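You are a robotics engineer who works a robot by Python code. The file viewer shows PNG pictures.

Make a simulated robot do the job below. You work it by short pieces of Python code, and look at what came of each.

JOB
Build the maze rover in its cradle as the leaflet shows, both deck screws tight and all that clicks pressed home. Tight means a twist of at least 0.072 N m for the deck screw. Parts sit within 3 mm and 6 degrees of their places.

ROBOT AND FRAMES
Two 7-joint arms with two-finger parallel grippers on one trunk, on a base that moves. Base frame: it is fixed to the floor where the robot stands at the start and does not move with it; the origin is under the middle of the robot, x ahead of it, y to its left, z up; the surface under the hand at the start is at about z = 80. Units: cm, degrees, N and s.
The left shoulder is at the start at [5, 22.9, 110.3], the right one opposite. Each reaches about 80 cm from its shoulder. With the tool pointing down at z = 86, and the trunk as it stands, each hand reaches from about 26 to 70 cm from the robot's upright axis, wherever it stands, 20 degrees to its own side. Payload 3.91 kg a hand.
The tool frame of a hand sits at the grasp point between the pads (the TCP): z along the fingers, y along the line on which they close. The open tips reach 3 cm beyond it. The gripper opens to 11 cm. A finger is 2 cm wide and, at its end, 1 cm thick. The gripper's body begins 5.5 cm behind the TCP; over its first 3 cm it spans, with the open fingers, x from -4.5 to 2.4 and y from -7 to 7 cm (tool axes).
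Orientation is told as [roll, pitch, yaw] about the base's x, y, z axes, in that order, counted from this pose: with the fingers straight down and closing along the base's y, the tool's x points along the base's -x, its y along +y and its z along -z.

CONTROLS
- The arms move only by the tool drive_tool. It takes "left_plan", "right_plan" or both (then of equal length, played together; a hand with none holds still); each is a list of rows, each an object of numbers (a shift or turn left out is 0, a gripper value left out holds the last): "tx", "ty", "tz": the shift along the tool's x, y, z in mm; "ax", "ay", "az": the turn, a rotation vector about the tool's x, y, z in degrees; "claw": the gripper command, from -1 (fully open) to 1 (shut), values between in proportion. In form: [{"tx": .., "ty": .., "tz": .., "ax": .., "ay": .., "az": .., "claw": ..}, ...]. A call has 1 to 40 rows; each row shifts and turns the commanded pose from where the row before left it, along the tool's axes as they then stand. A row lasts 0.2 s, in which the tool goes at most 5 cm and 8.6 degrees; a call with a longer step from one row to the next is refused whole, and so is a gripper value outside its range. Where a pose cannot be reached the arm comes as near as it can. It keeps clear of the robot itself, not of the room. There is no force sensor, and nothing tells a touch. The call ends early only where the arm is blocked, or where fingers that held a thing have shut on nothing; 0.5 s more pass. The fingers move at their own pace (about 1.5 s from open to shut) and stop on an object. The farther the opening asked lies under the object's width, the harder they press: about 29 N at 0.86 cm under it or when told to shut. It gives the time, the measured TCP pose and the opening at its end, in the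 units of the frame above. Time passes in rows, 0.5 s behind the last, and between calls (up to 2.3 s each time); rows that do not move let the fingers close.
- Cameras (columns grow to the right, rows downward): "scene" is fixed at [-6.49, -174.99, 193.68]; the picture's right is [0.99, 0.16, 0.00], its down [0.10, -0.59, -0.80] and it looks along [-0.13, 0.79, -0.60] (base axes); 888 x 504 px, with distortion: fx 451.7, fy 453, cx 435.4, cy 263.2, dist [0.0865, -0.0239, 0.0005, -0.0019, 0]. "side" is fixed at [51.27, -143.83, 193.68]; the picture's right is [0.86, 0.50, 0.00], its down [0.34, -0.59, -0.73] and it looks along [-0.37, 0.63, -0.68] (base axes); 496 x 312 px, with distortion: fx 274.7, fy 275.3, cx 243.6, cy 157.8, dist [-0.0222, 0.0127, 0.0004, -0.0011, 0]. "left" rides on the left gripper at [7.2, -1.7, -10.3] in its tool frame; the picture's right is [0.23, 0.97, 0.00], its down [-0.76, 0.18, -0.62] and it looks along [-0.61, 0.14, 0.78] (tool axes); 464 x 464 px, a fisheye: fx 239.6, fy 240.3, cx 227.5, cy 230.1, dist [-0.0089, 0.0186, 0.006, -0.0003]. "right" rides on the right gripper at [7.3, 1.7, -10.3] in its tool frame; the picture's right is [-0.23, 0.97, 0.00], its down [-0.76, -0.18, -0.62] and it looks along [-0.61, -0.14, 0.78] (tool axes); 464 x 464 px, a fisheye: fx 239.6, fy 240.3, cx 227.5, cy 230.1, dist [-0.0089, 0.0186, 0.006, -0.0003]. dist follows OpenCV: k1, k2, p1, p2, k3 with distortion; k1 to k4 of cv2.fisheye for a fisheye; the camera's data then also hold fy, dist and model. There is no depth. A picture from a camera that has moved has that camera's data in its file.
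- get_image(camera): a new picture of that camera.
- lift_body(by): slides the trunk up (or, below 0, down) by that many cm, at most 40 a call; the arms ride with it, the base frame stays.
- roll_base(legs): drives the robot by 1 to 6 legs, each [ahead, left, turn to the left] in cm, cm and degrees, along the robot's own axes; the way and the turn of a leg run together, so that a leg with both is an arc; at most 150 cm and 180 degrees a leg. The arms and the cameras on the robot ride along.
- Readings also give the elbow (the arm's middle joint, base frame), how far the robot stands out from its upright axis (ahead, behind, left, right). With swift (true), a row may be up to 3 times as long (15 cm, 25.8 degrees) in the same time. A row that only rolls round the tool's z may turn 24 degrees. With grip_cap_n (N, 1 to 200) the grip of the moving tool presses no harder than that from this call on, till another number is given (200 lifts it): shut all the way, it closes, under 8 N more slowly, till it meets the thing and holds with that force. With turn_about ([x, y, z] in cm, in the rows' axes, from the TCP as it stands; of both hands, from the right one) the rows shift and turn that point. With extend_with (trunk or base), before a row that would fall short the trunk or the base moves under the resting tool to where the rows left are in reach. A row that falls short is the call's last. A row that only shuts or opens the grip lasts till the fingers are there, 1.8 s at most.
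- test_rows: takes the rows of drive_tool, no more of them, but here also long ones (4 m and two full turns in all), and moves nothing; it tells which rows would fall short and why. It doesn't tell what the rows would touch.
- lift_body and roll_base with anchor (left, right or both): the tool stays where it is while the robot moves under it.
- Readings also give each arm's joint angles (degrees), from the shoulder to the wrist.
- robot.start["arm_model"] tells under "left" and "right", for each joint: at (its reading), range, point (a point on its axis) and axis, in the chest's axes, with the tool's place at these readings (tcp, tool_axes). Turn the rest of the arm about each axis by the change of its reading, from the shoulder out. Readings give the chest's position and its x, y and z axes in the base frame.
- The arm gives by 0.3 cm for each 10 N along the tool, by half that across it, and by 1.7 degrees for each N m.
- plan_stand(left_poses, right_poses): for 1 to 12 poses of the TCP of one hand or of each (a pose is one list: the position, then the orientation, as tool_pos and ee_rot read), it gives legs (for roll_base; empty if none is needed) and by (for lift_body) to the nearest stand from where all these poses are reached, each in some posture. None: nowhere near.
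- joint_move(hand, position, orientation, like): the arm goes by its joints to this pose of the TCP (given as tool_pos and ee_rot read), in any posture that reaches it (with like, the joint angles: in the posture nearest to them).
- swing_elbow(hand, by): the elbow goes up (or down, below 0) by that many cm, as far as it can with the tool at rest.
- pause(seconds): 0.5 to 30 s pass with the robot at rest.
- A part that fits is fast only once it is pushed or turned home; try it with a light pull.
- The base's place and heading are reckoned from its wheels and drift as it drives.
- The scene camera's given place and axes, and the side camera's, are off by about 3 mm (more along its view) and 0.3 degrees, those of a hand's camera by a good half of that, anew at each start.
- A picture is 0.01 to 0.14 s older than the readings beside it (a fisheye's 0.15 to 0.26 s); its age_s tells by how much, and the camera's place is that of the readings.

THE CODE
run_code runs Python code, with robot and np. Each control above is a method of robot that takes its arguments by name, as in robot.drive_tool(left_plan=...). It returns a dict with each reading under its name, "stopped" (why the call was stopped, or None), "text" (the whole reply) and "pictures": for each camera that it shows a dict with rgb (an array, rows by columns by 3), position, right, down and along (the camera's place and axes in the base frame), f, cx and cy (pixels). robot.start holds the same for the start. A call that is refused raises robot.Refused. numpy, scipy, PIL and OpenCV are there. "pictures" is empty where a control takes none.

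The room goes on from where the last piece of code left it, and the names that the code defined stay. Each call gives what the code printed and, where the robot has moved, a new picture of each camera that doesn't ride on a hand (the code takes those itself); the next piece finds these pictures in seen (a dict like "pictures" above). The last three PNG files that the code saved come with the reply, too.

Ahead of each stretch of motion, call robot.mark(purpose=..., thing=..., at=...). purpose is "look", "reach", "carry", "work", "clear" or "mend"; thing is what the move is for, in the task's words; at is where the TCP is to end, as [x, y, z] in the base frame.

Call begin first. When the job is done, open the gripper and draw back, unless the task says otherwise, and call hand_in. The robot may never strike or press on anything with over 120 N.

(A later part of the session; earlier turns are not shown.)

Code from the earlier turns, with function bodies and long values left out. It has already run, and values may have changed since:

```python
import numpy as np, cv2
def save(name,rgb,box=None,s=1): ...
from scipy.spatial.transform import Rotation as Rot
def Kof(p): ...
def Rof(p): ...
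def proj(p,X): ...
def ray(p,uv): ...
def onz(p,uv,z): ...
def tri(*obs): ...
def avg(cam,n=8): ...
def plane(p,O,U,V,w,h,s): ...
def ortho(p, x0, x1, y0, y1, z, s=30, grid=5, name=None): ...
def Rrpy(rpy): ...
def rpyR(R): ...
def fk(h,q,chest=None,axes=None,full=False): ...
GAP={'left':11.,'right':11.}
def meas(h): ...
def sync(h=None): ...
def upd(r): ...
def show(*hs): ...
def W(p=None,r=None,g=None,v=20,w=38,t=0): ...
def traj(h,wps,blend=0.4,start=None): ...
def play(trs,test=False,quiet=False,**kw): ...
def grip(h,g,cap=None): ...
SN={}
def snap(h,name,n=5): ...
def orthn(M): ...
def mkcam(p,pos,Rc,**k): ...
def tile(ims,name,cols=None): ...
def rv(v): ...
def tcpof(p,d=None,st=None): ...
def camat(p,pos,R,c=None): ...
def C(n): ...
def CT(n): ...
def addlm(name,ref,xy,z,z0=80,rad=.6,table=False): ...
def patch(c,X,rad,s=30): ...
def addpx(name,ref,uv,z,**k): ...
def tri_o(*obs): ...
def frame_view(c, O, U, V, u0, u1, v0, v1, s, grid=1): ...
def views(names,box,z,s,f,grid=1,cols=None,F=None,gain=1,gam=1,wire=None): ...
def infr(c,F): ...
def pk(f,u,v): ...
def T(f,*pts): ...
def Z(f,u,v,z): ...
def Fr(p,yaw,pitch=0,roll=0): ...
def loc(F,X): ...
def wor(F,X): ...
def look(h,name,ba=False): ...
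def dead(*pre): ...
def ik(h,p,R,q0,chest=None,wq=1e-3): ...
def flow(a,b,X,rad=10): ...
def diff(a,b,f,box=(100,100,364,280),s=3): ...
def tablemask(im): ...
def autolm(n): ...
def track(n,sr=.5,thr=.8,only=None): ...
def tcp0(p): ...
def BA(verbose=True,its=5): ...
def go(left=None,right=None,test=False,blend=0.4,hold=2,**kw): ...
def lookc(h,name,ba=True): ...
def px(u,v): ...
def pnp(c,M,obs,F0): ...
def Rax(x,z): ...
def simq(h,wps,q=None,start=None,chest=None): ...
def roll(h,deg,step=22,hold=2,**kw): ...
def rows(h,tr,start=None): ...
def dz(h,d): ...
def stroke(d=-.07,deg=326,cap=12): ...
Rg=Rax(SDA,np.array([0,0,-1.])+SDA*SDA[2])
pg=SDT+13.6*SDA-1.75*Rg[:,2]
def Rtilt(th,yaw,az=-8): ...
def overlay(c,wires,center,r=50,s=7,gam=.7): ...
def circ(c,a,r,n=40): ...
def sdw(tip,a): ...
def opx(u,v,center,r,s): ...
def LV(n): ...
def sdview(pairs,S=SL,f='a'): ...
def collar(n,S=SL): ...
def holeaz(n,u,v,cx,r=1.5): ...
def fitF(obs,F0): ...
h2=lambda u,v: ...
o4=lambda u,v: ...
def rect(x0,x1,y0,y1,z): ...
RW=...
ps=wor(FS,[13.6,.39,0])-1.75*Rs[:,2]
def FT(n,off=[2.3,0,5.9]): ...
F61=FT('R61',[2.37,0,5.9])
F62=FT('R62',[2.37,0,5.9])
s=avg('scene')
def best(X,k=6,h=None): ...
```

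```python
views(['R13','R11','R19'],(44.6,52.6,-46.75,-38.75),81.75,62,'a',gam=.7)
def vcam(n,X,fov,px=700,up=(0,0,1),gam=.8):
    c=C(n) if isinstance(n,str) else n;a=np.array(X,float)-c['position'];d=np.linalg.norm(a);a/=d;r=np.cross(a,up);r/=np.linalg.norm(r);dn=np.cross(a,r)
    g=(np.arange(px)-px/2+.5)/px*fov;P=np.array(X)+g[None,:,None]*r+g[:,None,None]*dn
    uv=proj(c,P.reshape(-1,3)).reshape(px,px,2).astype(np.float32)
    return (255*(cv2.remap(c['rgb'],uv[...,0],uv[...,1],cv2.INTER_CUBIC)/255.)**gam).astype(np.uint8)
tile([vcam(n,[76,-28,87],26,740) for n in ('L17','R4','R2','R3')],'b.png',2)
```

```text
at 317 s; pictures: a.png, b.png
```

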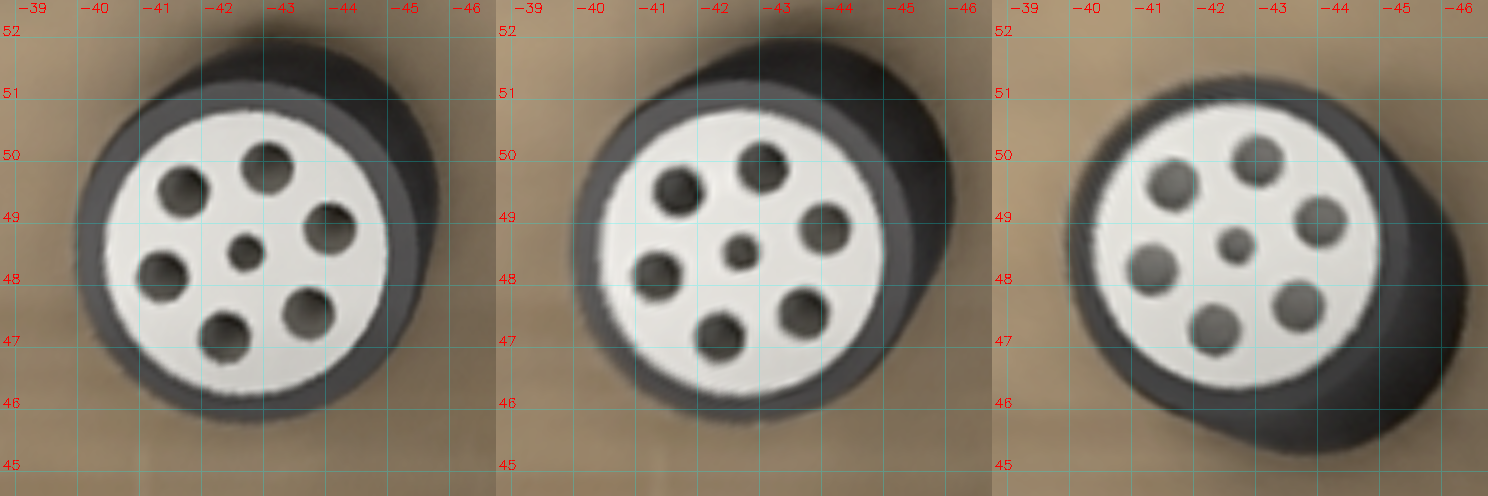

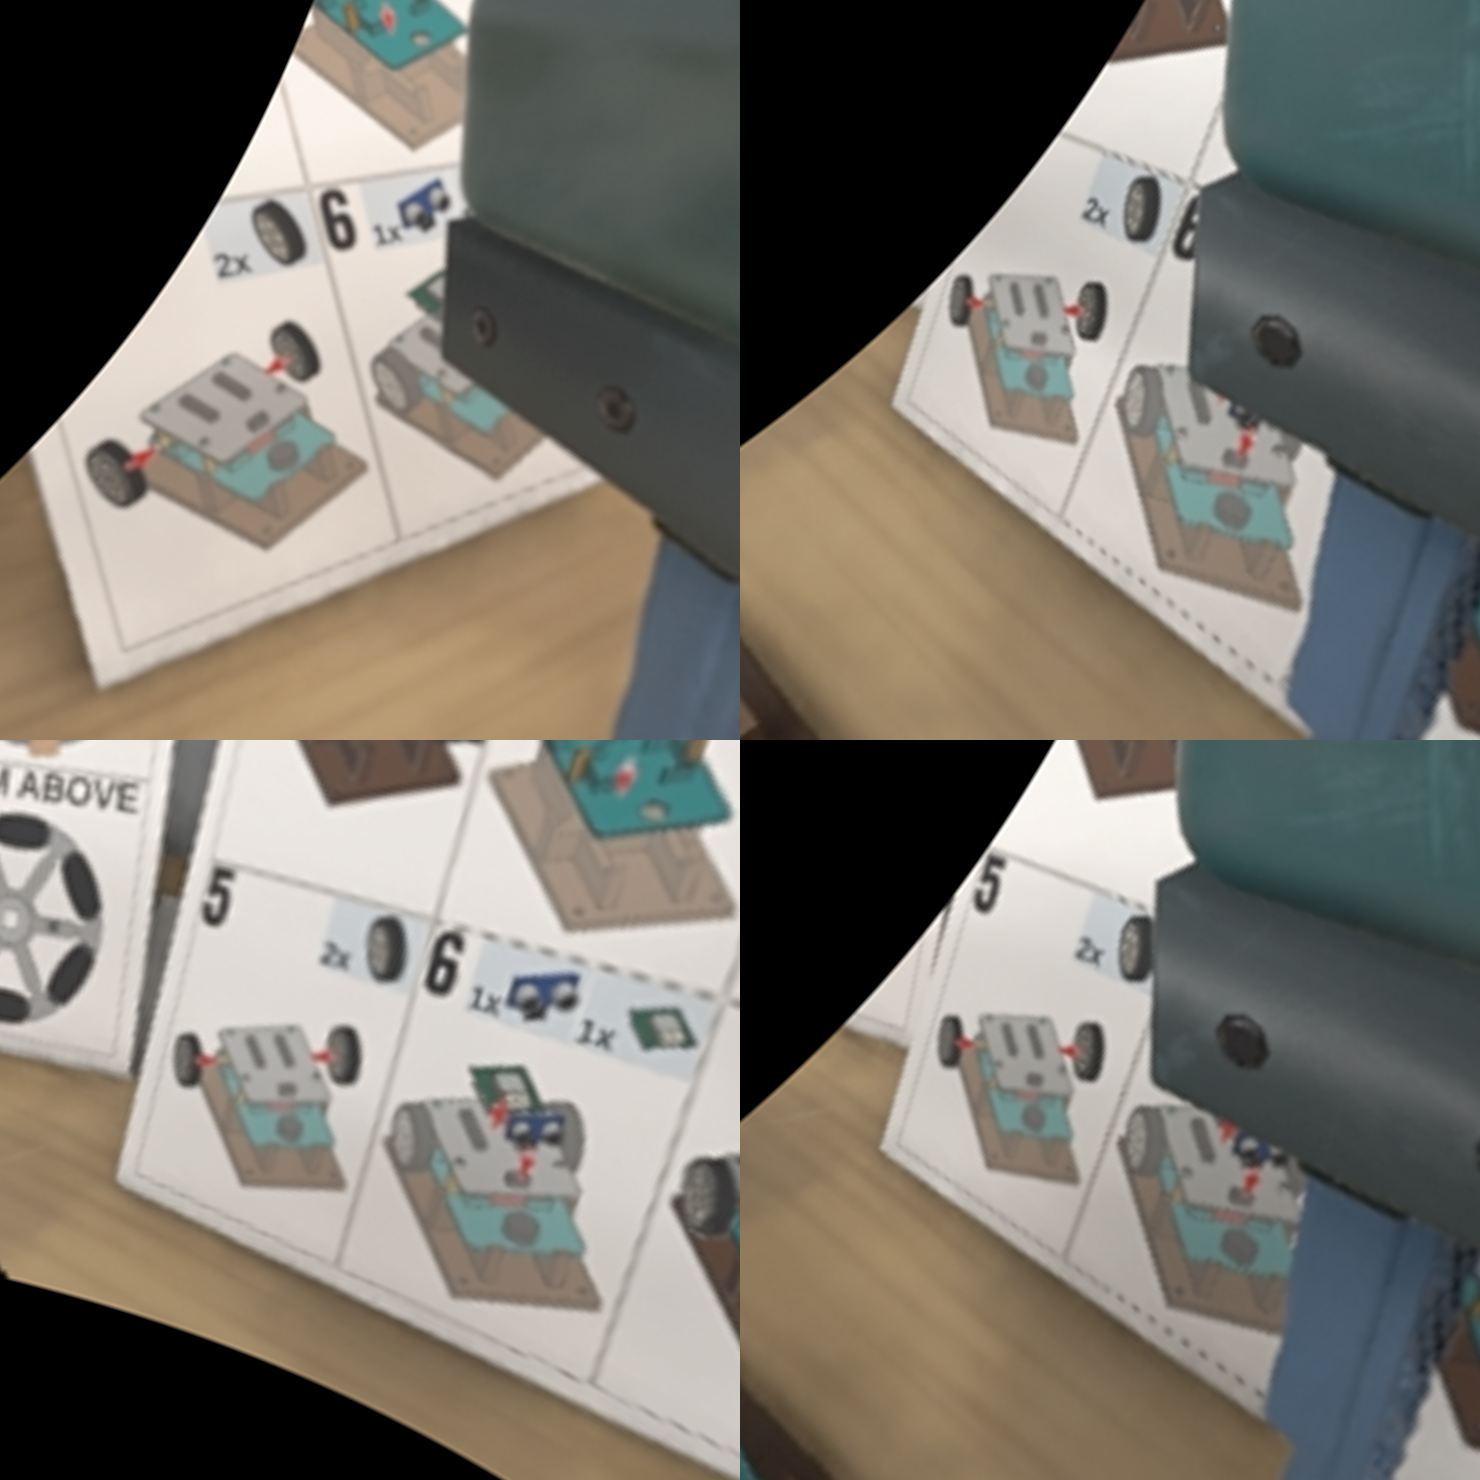

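```python
WO=np.array([-.45,0,2.63])
def wp(c,R,back=0): return np.array(c,float)-R@WO-back*R[:,2]
RpR=Rrpy([0,-55,90]);RpL=Rrpy([0,-55,270])
w2=np.array([48.57,-42.7,80.85]);w1=np.array([65.07,11.28,80.85])
print([(j['range']) for j in robot.start['arm_model']['right']['joints']] if 'joints' in robot.start['arm_model']['right'] else robot.start['arm_model']['right'].keys())
for yw in (120,150,175):
    Rk=Rrpy([0,35,yw]);print('right',yw)
    simq('right',[W([55.2,-26.2,95]),W(wp(w2,Rk)+[0,0,6],Rk),W(wp(w2,Rk)),W(wp(w2,Rk)+[0,0,6]),W(wp([57.5,-36,89],RpR),RpR),W(wp([57.5,-32.8,85.07],RpR))])
for yw in (180,210):
    Rk=Rrpy([0,35,yw]);print('left',yw)
    simq('left',[W(pg,Rg),W(wp(w1,Rk)+[0,0,6],Rk),W(wp(w1,Rk)),W(wp(w1,Rk)+[0,0,6]),W(wp([57.5,-16.4,89],RpL),RpL),W(wp([57.5,-19.6,85.07],RpL))])
s=avg('side');save('c.png',s['rgb'],(330,120,430,200),10)
```

```text
dict_keys(['at', 'range', 'point', 'axis', 'slides', 'tcp', 'tool_axes'])
right 120
[ 55.2 -26.2  95. ] [ 109.   19. -108.   94.  108.  -78.   70.] 0.0 [ 43. -53. 119.]
[ 48.    -41.713  89.262] [ 113.   28. -126.  127.   77.  -90.  -24.] 0.01 [ 41. -58. 120.]
[ 48.    -41.713  83.262] [ 105.   25. -131.  123.   69.  -87.  -20.] 0.01 [ 43. -57. 117.]
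[ 48.    -41.713  89.262] [ 113.   28. -126.  127.   77.  -90.  -24.] 0.01 [ 41. -58. 120.]
[ 57.5   -38.412  90.14 ] [ 82.  58. -96.  94. 140. -53. -78.] 0.01 [ 33. -70. 108.]
[ 57.5   -35.212  86.21 ] [ 78.  53. -98.  93. 139. -47. -80.] 0.0 [ 35. -68. 106.]
right 150
[ 55.2 -26.2  95. ] [ 109.   19. -108.   94.  108.  -78.   70.] 0.0 [ 43. -53. 119.]
[ 47.583 -42.13   89.262] [ 120.   35. -135.  139.   59.  -78.  -43.] 0.01 [ 38. -61. 122.]
[ 47.583 -42.13   83.262] [ 110.   31. -139.  135.   48.  -78.  -37.] 0.01 [ 41. -60. 118.]
[ 47.583 -42.13   89.262] [ 119.   35. -134.  139.   59.  -79.  -43.] 0.01 [ 38. -61. 122.]
[ 57.5   -38.412  90.14 ] [  89.   57. -105.   94.  145.  -51.  -82.] 0.01 [ 33. -70. 109.]
[ 57.5   -35.212  86.21 ] [  84.   52. -105.   93.  145.  -45.  -83.] 0.0 [ 35. -68. 108.]
right 175
[ 55.2 -26.2  95. ] [ 109.   19. -108.   94.  108.  -78.   70.] 0.0 [ 43. -53. 119.]
[ 47.434 -42.601  89.262] [ 127.   44. -146.  144.   44.  -63.  -64.] 0.07 [ 34. -65. 123.]
[ 47.434 -42.601  83.262] [ 114.   42. -147.  140.   31.  -65.  -57.] 0.01 [ 37. -65. 118.]
[ 47.434 -42.601  89.262] [ 127.   45. -145.  144.   44.  -63.  -65.] 0.07 [ 34. -66. 123.]
[ 57.5   -38.412  90.14 ] [  96.   56. -115.   94.  152.  -49.  -87.] 0.01 [ 34. -69. 111.]
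[ 57.5   -35.212  86.21 ] [  90.   51. -114.   93.  153.  -43.  -89.] 0.0 [ 36. -68. 109.]
left 180
[ 53.336 -12.945  83.281] [  84.   31.  -98.  104. -101.   80.   79.] 0.0 [ 42.  15. 107.]
[63.93  11.28  89.262] [  88.   67.  -98.  106. -120.   56.   50.] 0.01 [ 29.  29. 110.]
[63.93  11.28  83.262] [  82.   65. -100.  103. -127.   49.   54.] 0.01 [ 30.  28. 108.]
[63.93  11.28  89.262] [  88.   67.  -97.  106. -120.   56.   50.] 0.01 [ 29.  29. 109.]
[ 57.5   -13.988  90.14 ] [ 74.  48. -84.  96. -55.  48. 118.] 0.01 [ 36.  23. 104.]
[ 57.5   -17.188  86.21 ] [ 70.  42. -87.  94. -58.  44. 118.] 0.0 [ 38.  20. 102.]
left 210
[ 53.336 -12.945  83.281] [  84.   31.  -98.  104. -101.   80.   79.] 0.0 [ 42.  15. 107.]
[64.083 10.71  89.262] [  90.   57. -100.  105. -128.   75.   86.] 0.0 [ 33.  26. 110.]
[64.083 10.71  83.262] [  84.   55. -103.  102. -134.   70.   90.] 0.01 [ 34.  25. 108.]
[64.083 10.71  89.262] [  90.   57. -100.  105. -128.   75.   86.] 0.0 [ 33.  26. 110.]
[ 57.5   -13.988  90.14 ] [ 68.  47. -77.  96. -60.  52. 121.] 0.0 [ 36.  22. 102.]
[ 57.5   -17.188  86.21 ] [ 65.  42. -79.  94. -64.  47. 120.] 0.0 [ 37.  20. 100.]
at 317 s; pictures: c.png
```

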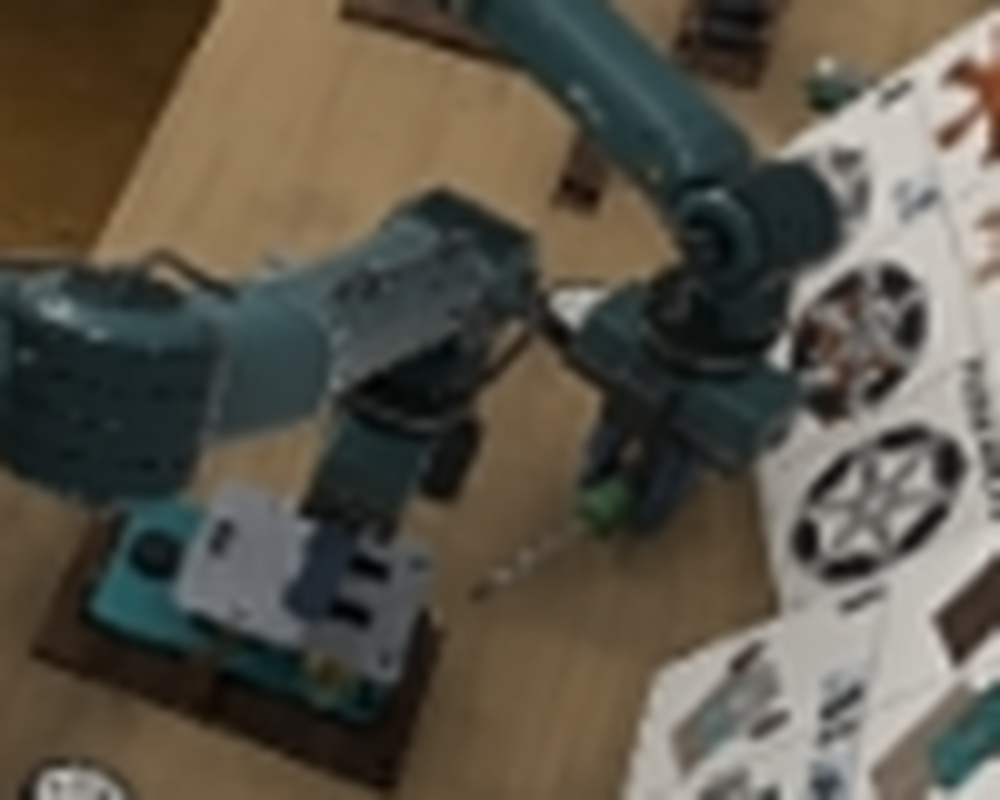

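```python
RkR=Rrpy([0,35,150]);RkL=Rrpy([0,35,210])
rw=[W([55.17,-26.15,93.5],None,5.9,v=10),W([51,-38,93.5],[0,12,55],7.5,w=40),W(wp(w2,RkR)+[0,0,3.2],RkR,7.5,w=40)]
lw=[W(ps+[0,0,3.5],None,None,v=6),W([62,-6.5,86.8],[0,3.7,212],None,t=1.6),W(pg+[0,0,2.5],Rg,None,t=1.6),W(pg+[0,0,0.05],Rg,None,t=.8)]
go(left=lw,right=rw,test=True)
s=avg('scene');save('c.png',s['rgb'],(620,190,730,290),9)
```

```text
27 rows: every row is in reach
at 317 s; pictures: scene, side, c.png
```

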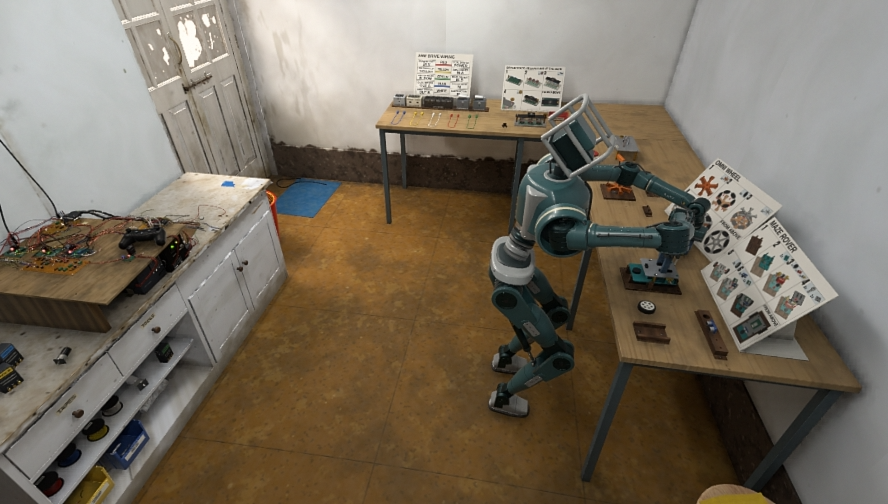

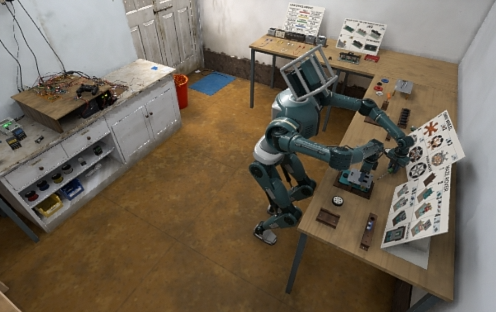

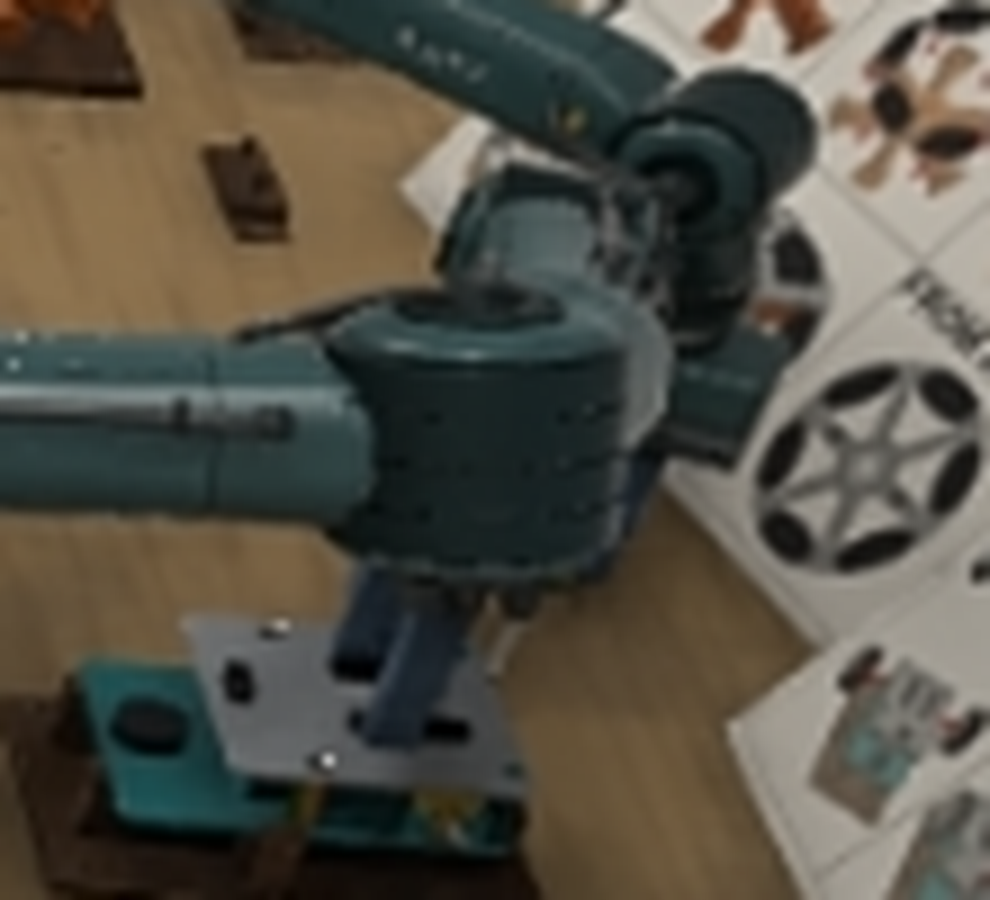

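```python
robot.mark(purpose='clear',thing='rover in its cradle',at=[55.2,-26.2,93.5])
grip('right',5.9);lookc('right','R63')
robot.mark(purpose='carry',thing='screwdriver back to its place',at=[float(v) for v in pg])
go(left=lw,right=rw)
look('right','R64',True);lookc('left','L54')
tile([cv2.resize(SN[n]['rgb'][0:300,60:400][::-1,::-1],None,fx=2.2,fy=2.2,interpolation=cv2.INTER_CUBIC) for n in('R64','L54')],'a.png')
views(['R64','R13'],(44.6,52.6,-46.75,-38.75),81.75,70,'b',gam=.7)
diff('R62','R63','c',(70,10,390,280),2.4)
```

```text
right pos [ 55.39 -26.16  89.79] rot [0.2, -0.1, 0.0] gap 5.85 err [ 0.22 -0.01  0.04] [ 0.2 -0.1  0. ] q [ 104.   18. -111.   94.  103.  -73.   71.]
t 317.2 chest [9.85, -21.91, 110.27] base [9.75, -22.04, -0.1]
R63 8 med 0.08 BA-cmd [0.154 0.026 0.072] [ 0.019 -0.026  0.023] []
R63 tcp [ 55.324 -26.124  89.822] [ 0.143 -0.127  0.047]
left pos [ 53.22 -13.14  83.3 ] rot [0.0, 3.6, -176.9] gap 2.73 err [-0.116 -0.195 -0.031] [-0.007  0.128 -0.118] q [  84.   30.  -97.  104. -101.   80.   79.]
right pos [ 47.61 -42.03  86.31] rot [0.1, 35.0, 149.9] gap 7.47 err [ 0.027  0.1   -0.152] [-0.071  0.041 -0.157] q [ 106.   39. -127.  137.   51.  -86.  -46.]
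t 322.7 chest [9.77, -21.97, 110.26] base [9.75, -22.04, -0.1]
R64 tracked 4
R64 4 med 0.14 BA-cmd [ 0.054  0.045 -0.07 ] [ 0.001 -0.005  0.032] []
R64 tcp [ 47.637 -42.085  86.393] [  0.125  35.036 149.975] minus cmd [ 0.054  0.045 -0.07 ]
L54 5 med 0.19 BA-cmd [-0.067 -0.253  0.087] [-0.003 -0.018  0.071] []
L54 tcp [ 53.269 -13.197  83.418] [   0.038    3.621 -176.845]
at 323 s; pictures: scene, side, a.png, b.png, c.png
```

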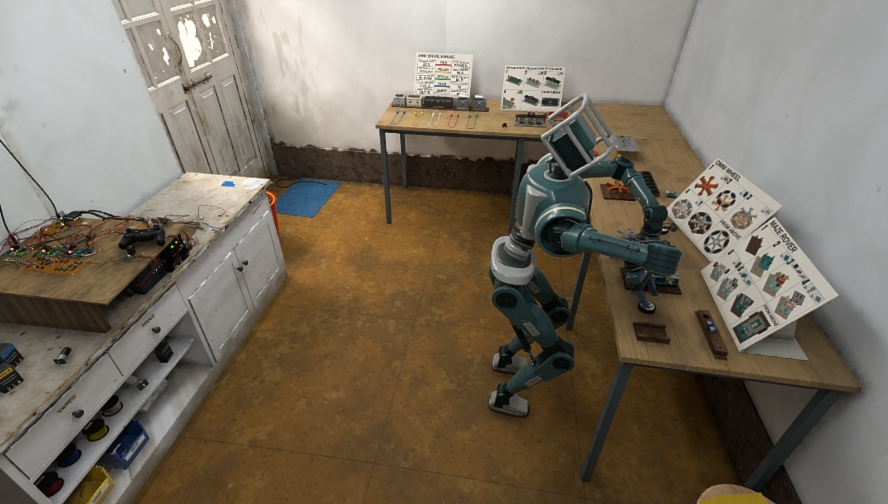

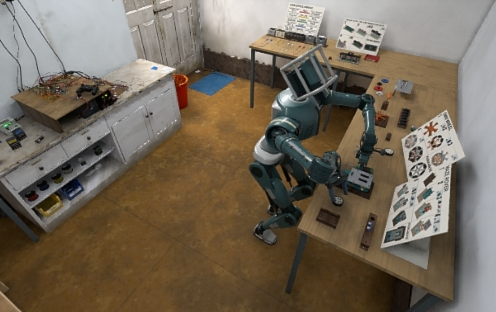

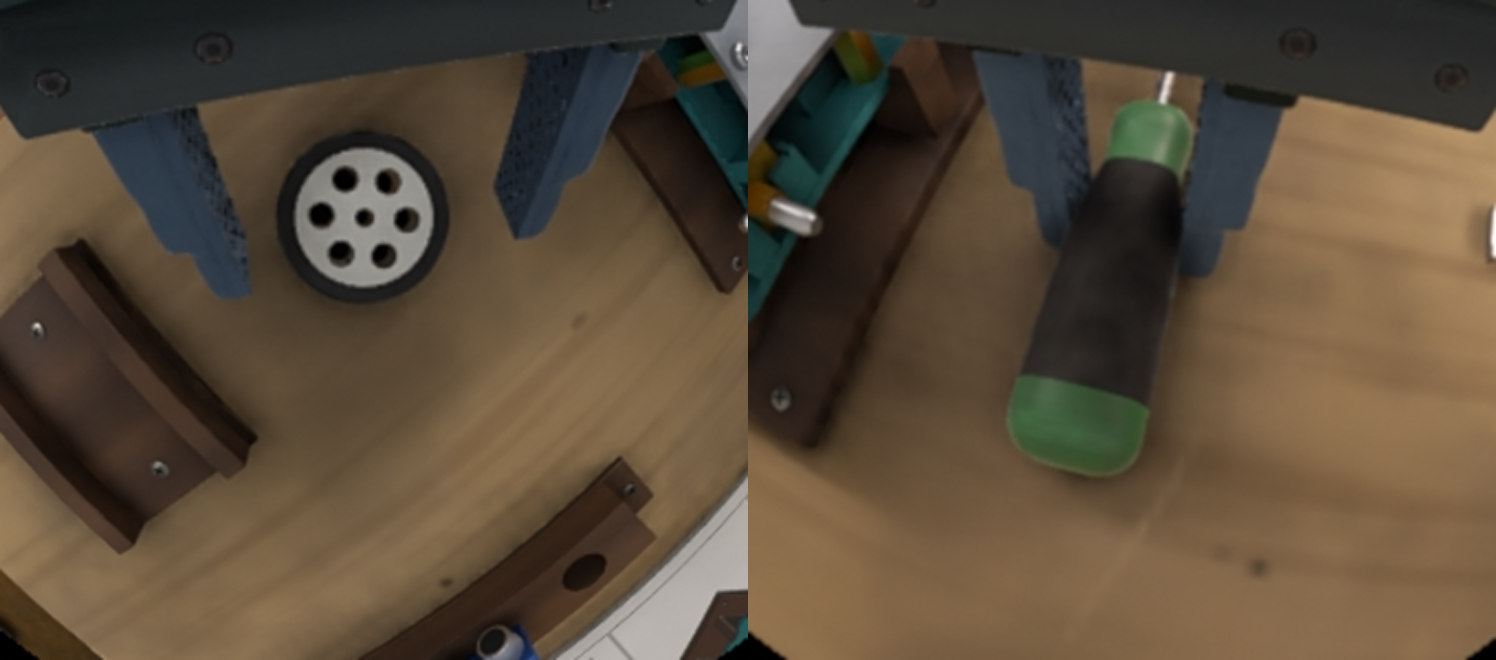

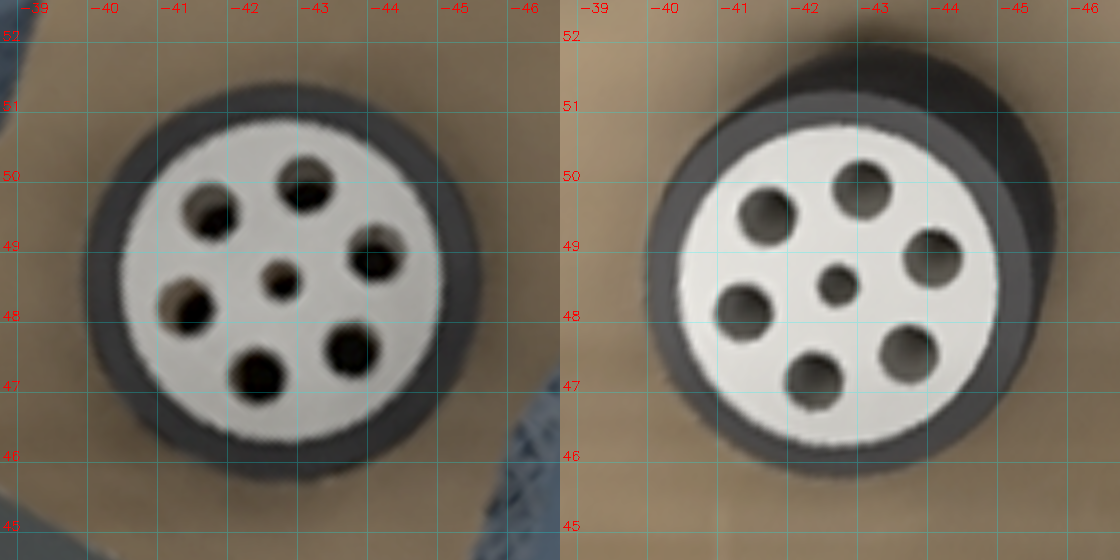

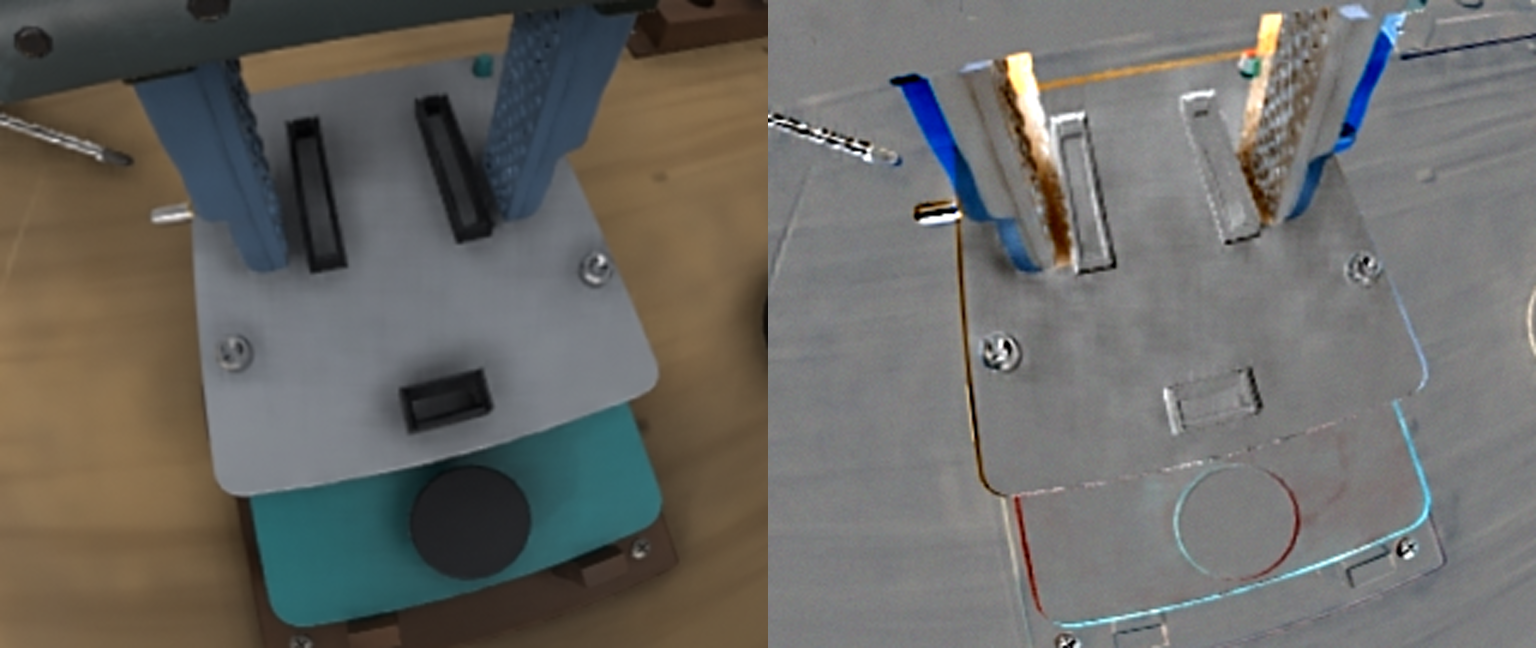

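```python
dz('left',-.1)
robot.mark(purpose='clear',thing='screwdriver',at=[53.3,-12.9,87.5])
grip('left',3.8);lookc('left','L55')
w2=np.array([48.60,-42.78,80.88])
lw=[W(pg+[0,0,4.5],None,4.5,v=10),W([60,-2,89],[0,18,195],6.5,v=16),W(wp(w1,RkL)+[0,0,3.2],RkL,7.5,v=16)]
rw=[W(t=1.4),W(wp(w2,RkR)+[-.05,-.05,.07],RkR,7.0,v=4)]
robot.mark(purpose='reach',thing='wheels',at=[float(v) for v in wp(w1,RkL)])
go(left=lw,right=rw)
look('right','R65',True);look('left','L56',True)
tile([cv2.resize(SN[n]['rgb'][0:300,60:400][::-1,::-1],None,fx=2.2,fy=2.2,interpolation=cv2.INTER_CUBIC) for n in('R65','L56')]+[vcam('L55',[57.5,-19.6,85.07],4,660),vcam('L55',[55,-13,81.5],14,660,up=(1,0,0))],'a.png',2)
views(['R65'],(43.6,53.6,-47.75,-37.75),81.75,70,'b',gam=.7)
views(['L56'],(60,70,6.3,16.3),81.75,70,'c',gam=.7)
```

```text
left pos [ 53.33 -12.96  83.18] rot [0.0, 3.7, -176.8] gap 3.83 err [-0.006 -0.015 -0.051] [-0.002  0.028 -0.018] q [  84.   31.  -97.  104. -102.   80.   79.]
t 323.8 chest [9.77, -21.98, 110.26] base [9.75, -22.04, -0.1]
L55 5 med 0.17 BA-cmd [-0.05  -0.12   0.094] [ 0.004 -0.008  0.066] []
L55 tcp [ 53.287 -13.065  83.324] [   0.008    3.657 -176.761]
left pos [63.88 10.49 86.28] rot [-0.3, 35.0, -150.1] gap 7.49 err [-0.203 -0.22  -0.182] [0.213 0.123 0.072] q [  87.   56. -102.  104. -131.   73.   88.]
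right pos [ 47.73 -42.36  83.33] rot [0.1, 35.0, 149.9] gap 6.97 err [ 0.167 -0.1   -0.032] [-0.071  0.041 -0.157] q [  98.   40. -126.  134.   44.  -88.  -46.]
t 326.9 chest [9.77, -21.98, 110.21] base [9.75, -22.04, -0.1]
R65 tracked 4
R65 4 med 0.22 BA-cmd [ 0.059 -0.047 -0.038] [-0.016  0.011 -0.05 ] []
R65 tcp [ 47.622 -42.307  83.324] [  0.119  35.07  149.888] minus cmd [ 0.059 -0.047 -0.038]
L56 tracked 2
L56 2 med 0.13 BA-cmd [-0.129 -0.286 -0.089] [-0.034 -0.018 -0.002] []
L56 tcp [63.954 10.424 86.374] [  -0.242   34.956 -150.144] minus cmd [-0.129 -0.286 -0.089]
at 327 s; pictures: scene, side, a.png, b.png, c.png
```

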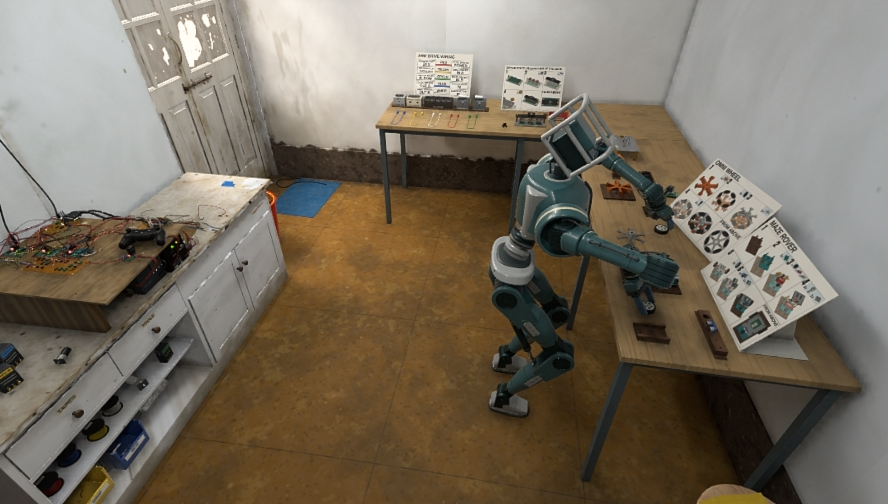

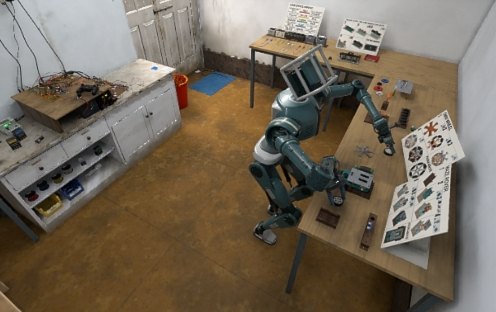

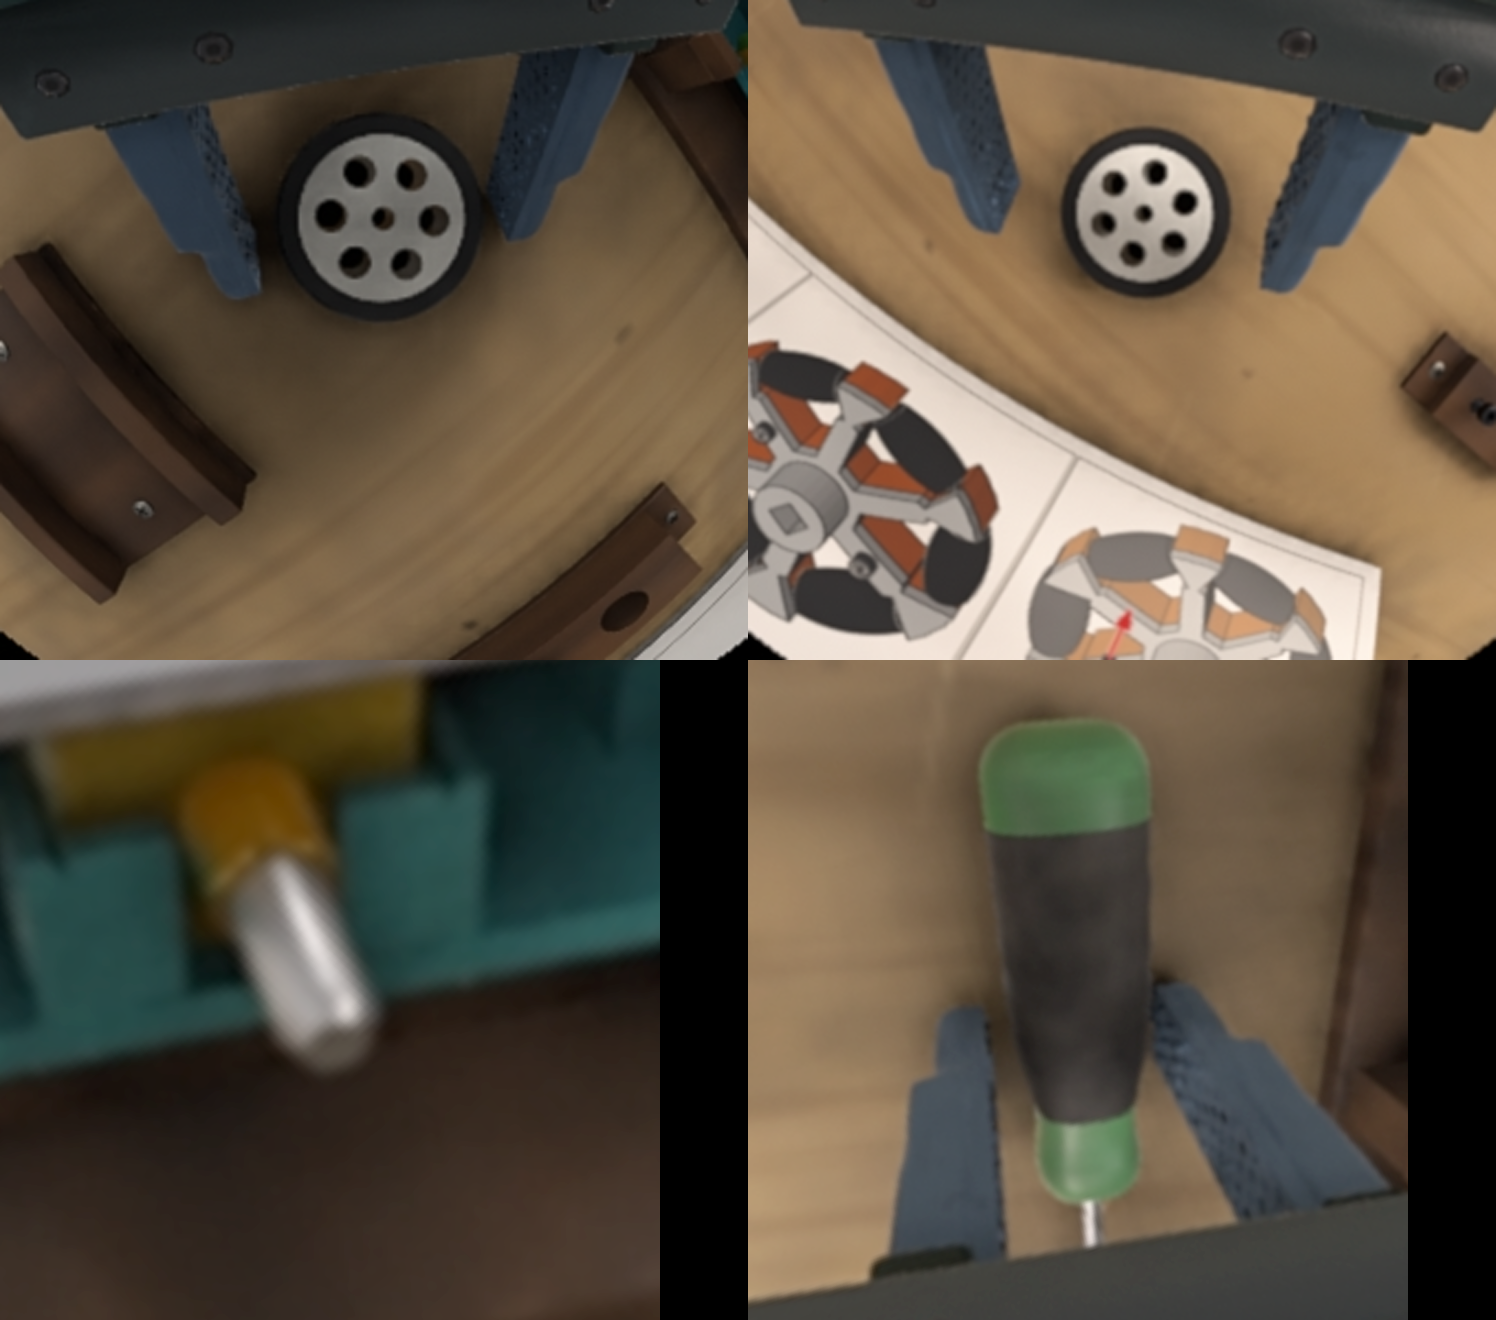

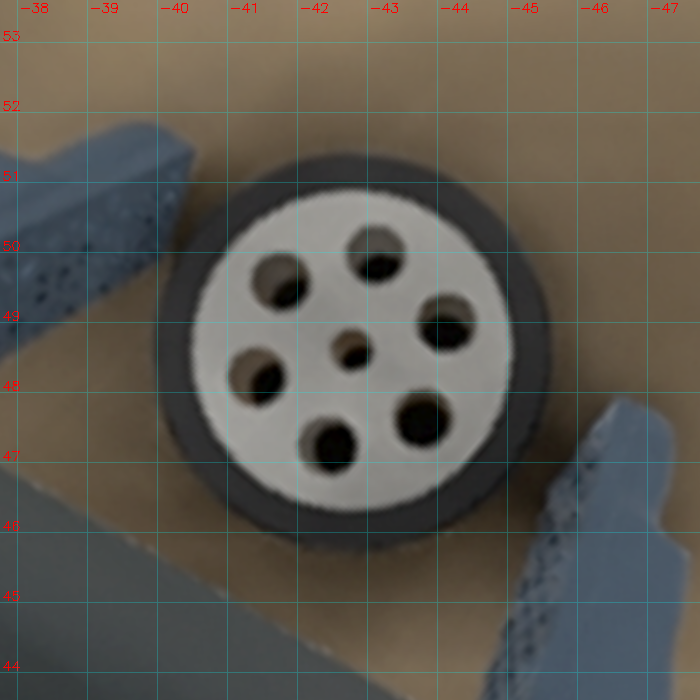

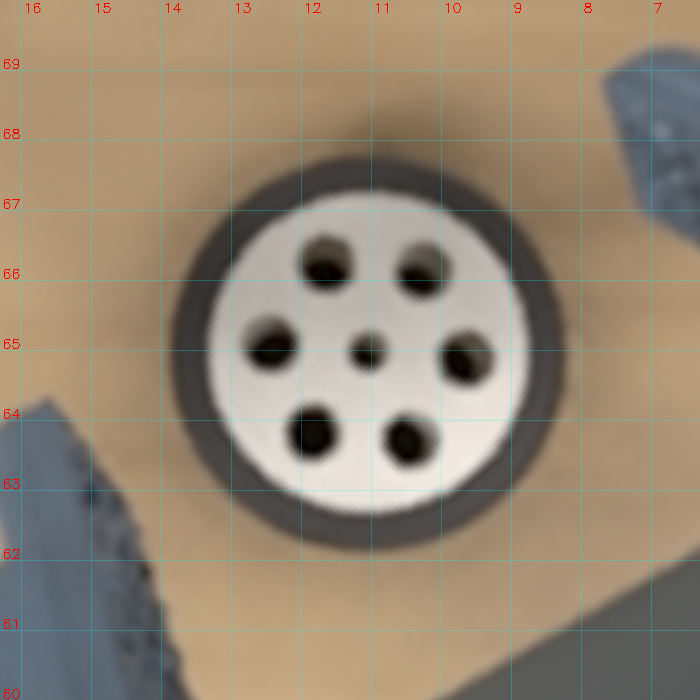

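```python
w1=np.array([65.02,11.14,80.88])
go(left=[W(wp(w1,RkL)+[0,0,0.0],RkL,6.9,v=4)])
look('left','L57',True)
dead('wh1');dead('wh2')
r=robot.drive_tool(left_plan=[{'claw':1}],right_plan=[{'claw':1}]);upd(r);GAP['left']=0;GAP['right']=0;show()
lookc('right','R66');lookc('left','L58')
tile([cv2.resize(SN[n]['rgb'][120:300,130:330][::-1,::-1],None,fx=3.7,fy=3.7,interpolation=cv2.INTER_CUBIC) for n in('R66','L58')],'a.png')
views(['R65','R66'],(43.6,53.6,-47.75,-37.75),81.75,70,'b',gam=.7)
views(['L57','L58'],(60,70,6.3,16.3),81.75,70,'c',gam=.7)
```

```text
left pos [63.94 10.41 83.12] rot [0.4, 34.8, -149.8] gap 6.88 err [-0.093 -0.16  -0.172] [-0.384  0.009 -0.029] q [  83.   55. -102.  102. -134.   70.   90.]
t 328.6 chest [9.77, -21.98, 110.21] base [9.75, -22.04, -0.1]
L57 tracked 2
L57 2 med 0.18 BA-cmd [-0.055 -0.212 -0.034] [-0.02  -0.006  0.013] []
L57 tcp [63.978 10.358 83.258] [   0.398   34.777 -149.85 ] minus cmd [-0.055 -0.212 -0.034]
left pos [63.94 10.41 83.13] rot [0.3, 34.8, -149.8] gap 5.61 err [-0.093 -0.16  -0.162] [-0.313  0.05   0.028] q [  83.   55. -102.  102. -134.   70.   90.]
right pos [ 47.73 -42.35  83.35] rot [0.0, 35.0, 149.8] gap 5.64 err [ 0.167 -0.09  -0.012] [ 0.   0.  -0.2] q [  98.   40. -126.  135.   44.  -88.  -46.]
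t 329.7 chest [9.77, -21.97, 110.23] base [9.75, -22.04, -0.1]
R66 4 med 0.24 BA-cmd [ 0.114 -0.052 -0.06 ] [-0.015  0.026  0.031] [('aR4_4', 1.4)]
R66 tcp [ 47.676 -42.312  83.303] [  0.055  35.052 149.917]
L58 1 med 0.06 BA-cmd [-0.051 -0.265 -0.043] [-0.016 -0.008 -0.001] []
L58 tcp [63.982 10.306 83.25 ] [   0.333   34.781 -149.875]
at 330 s; pictures: scene, side, a.png, b.png, c.png
```

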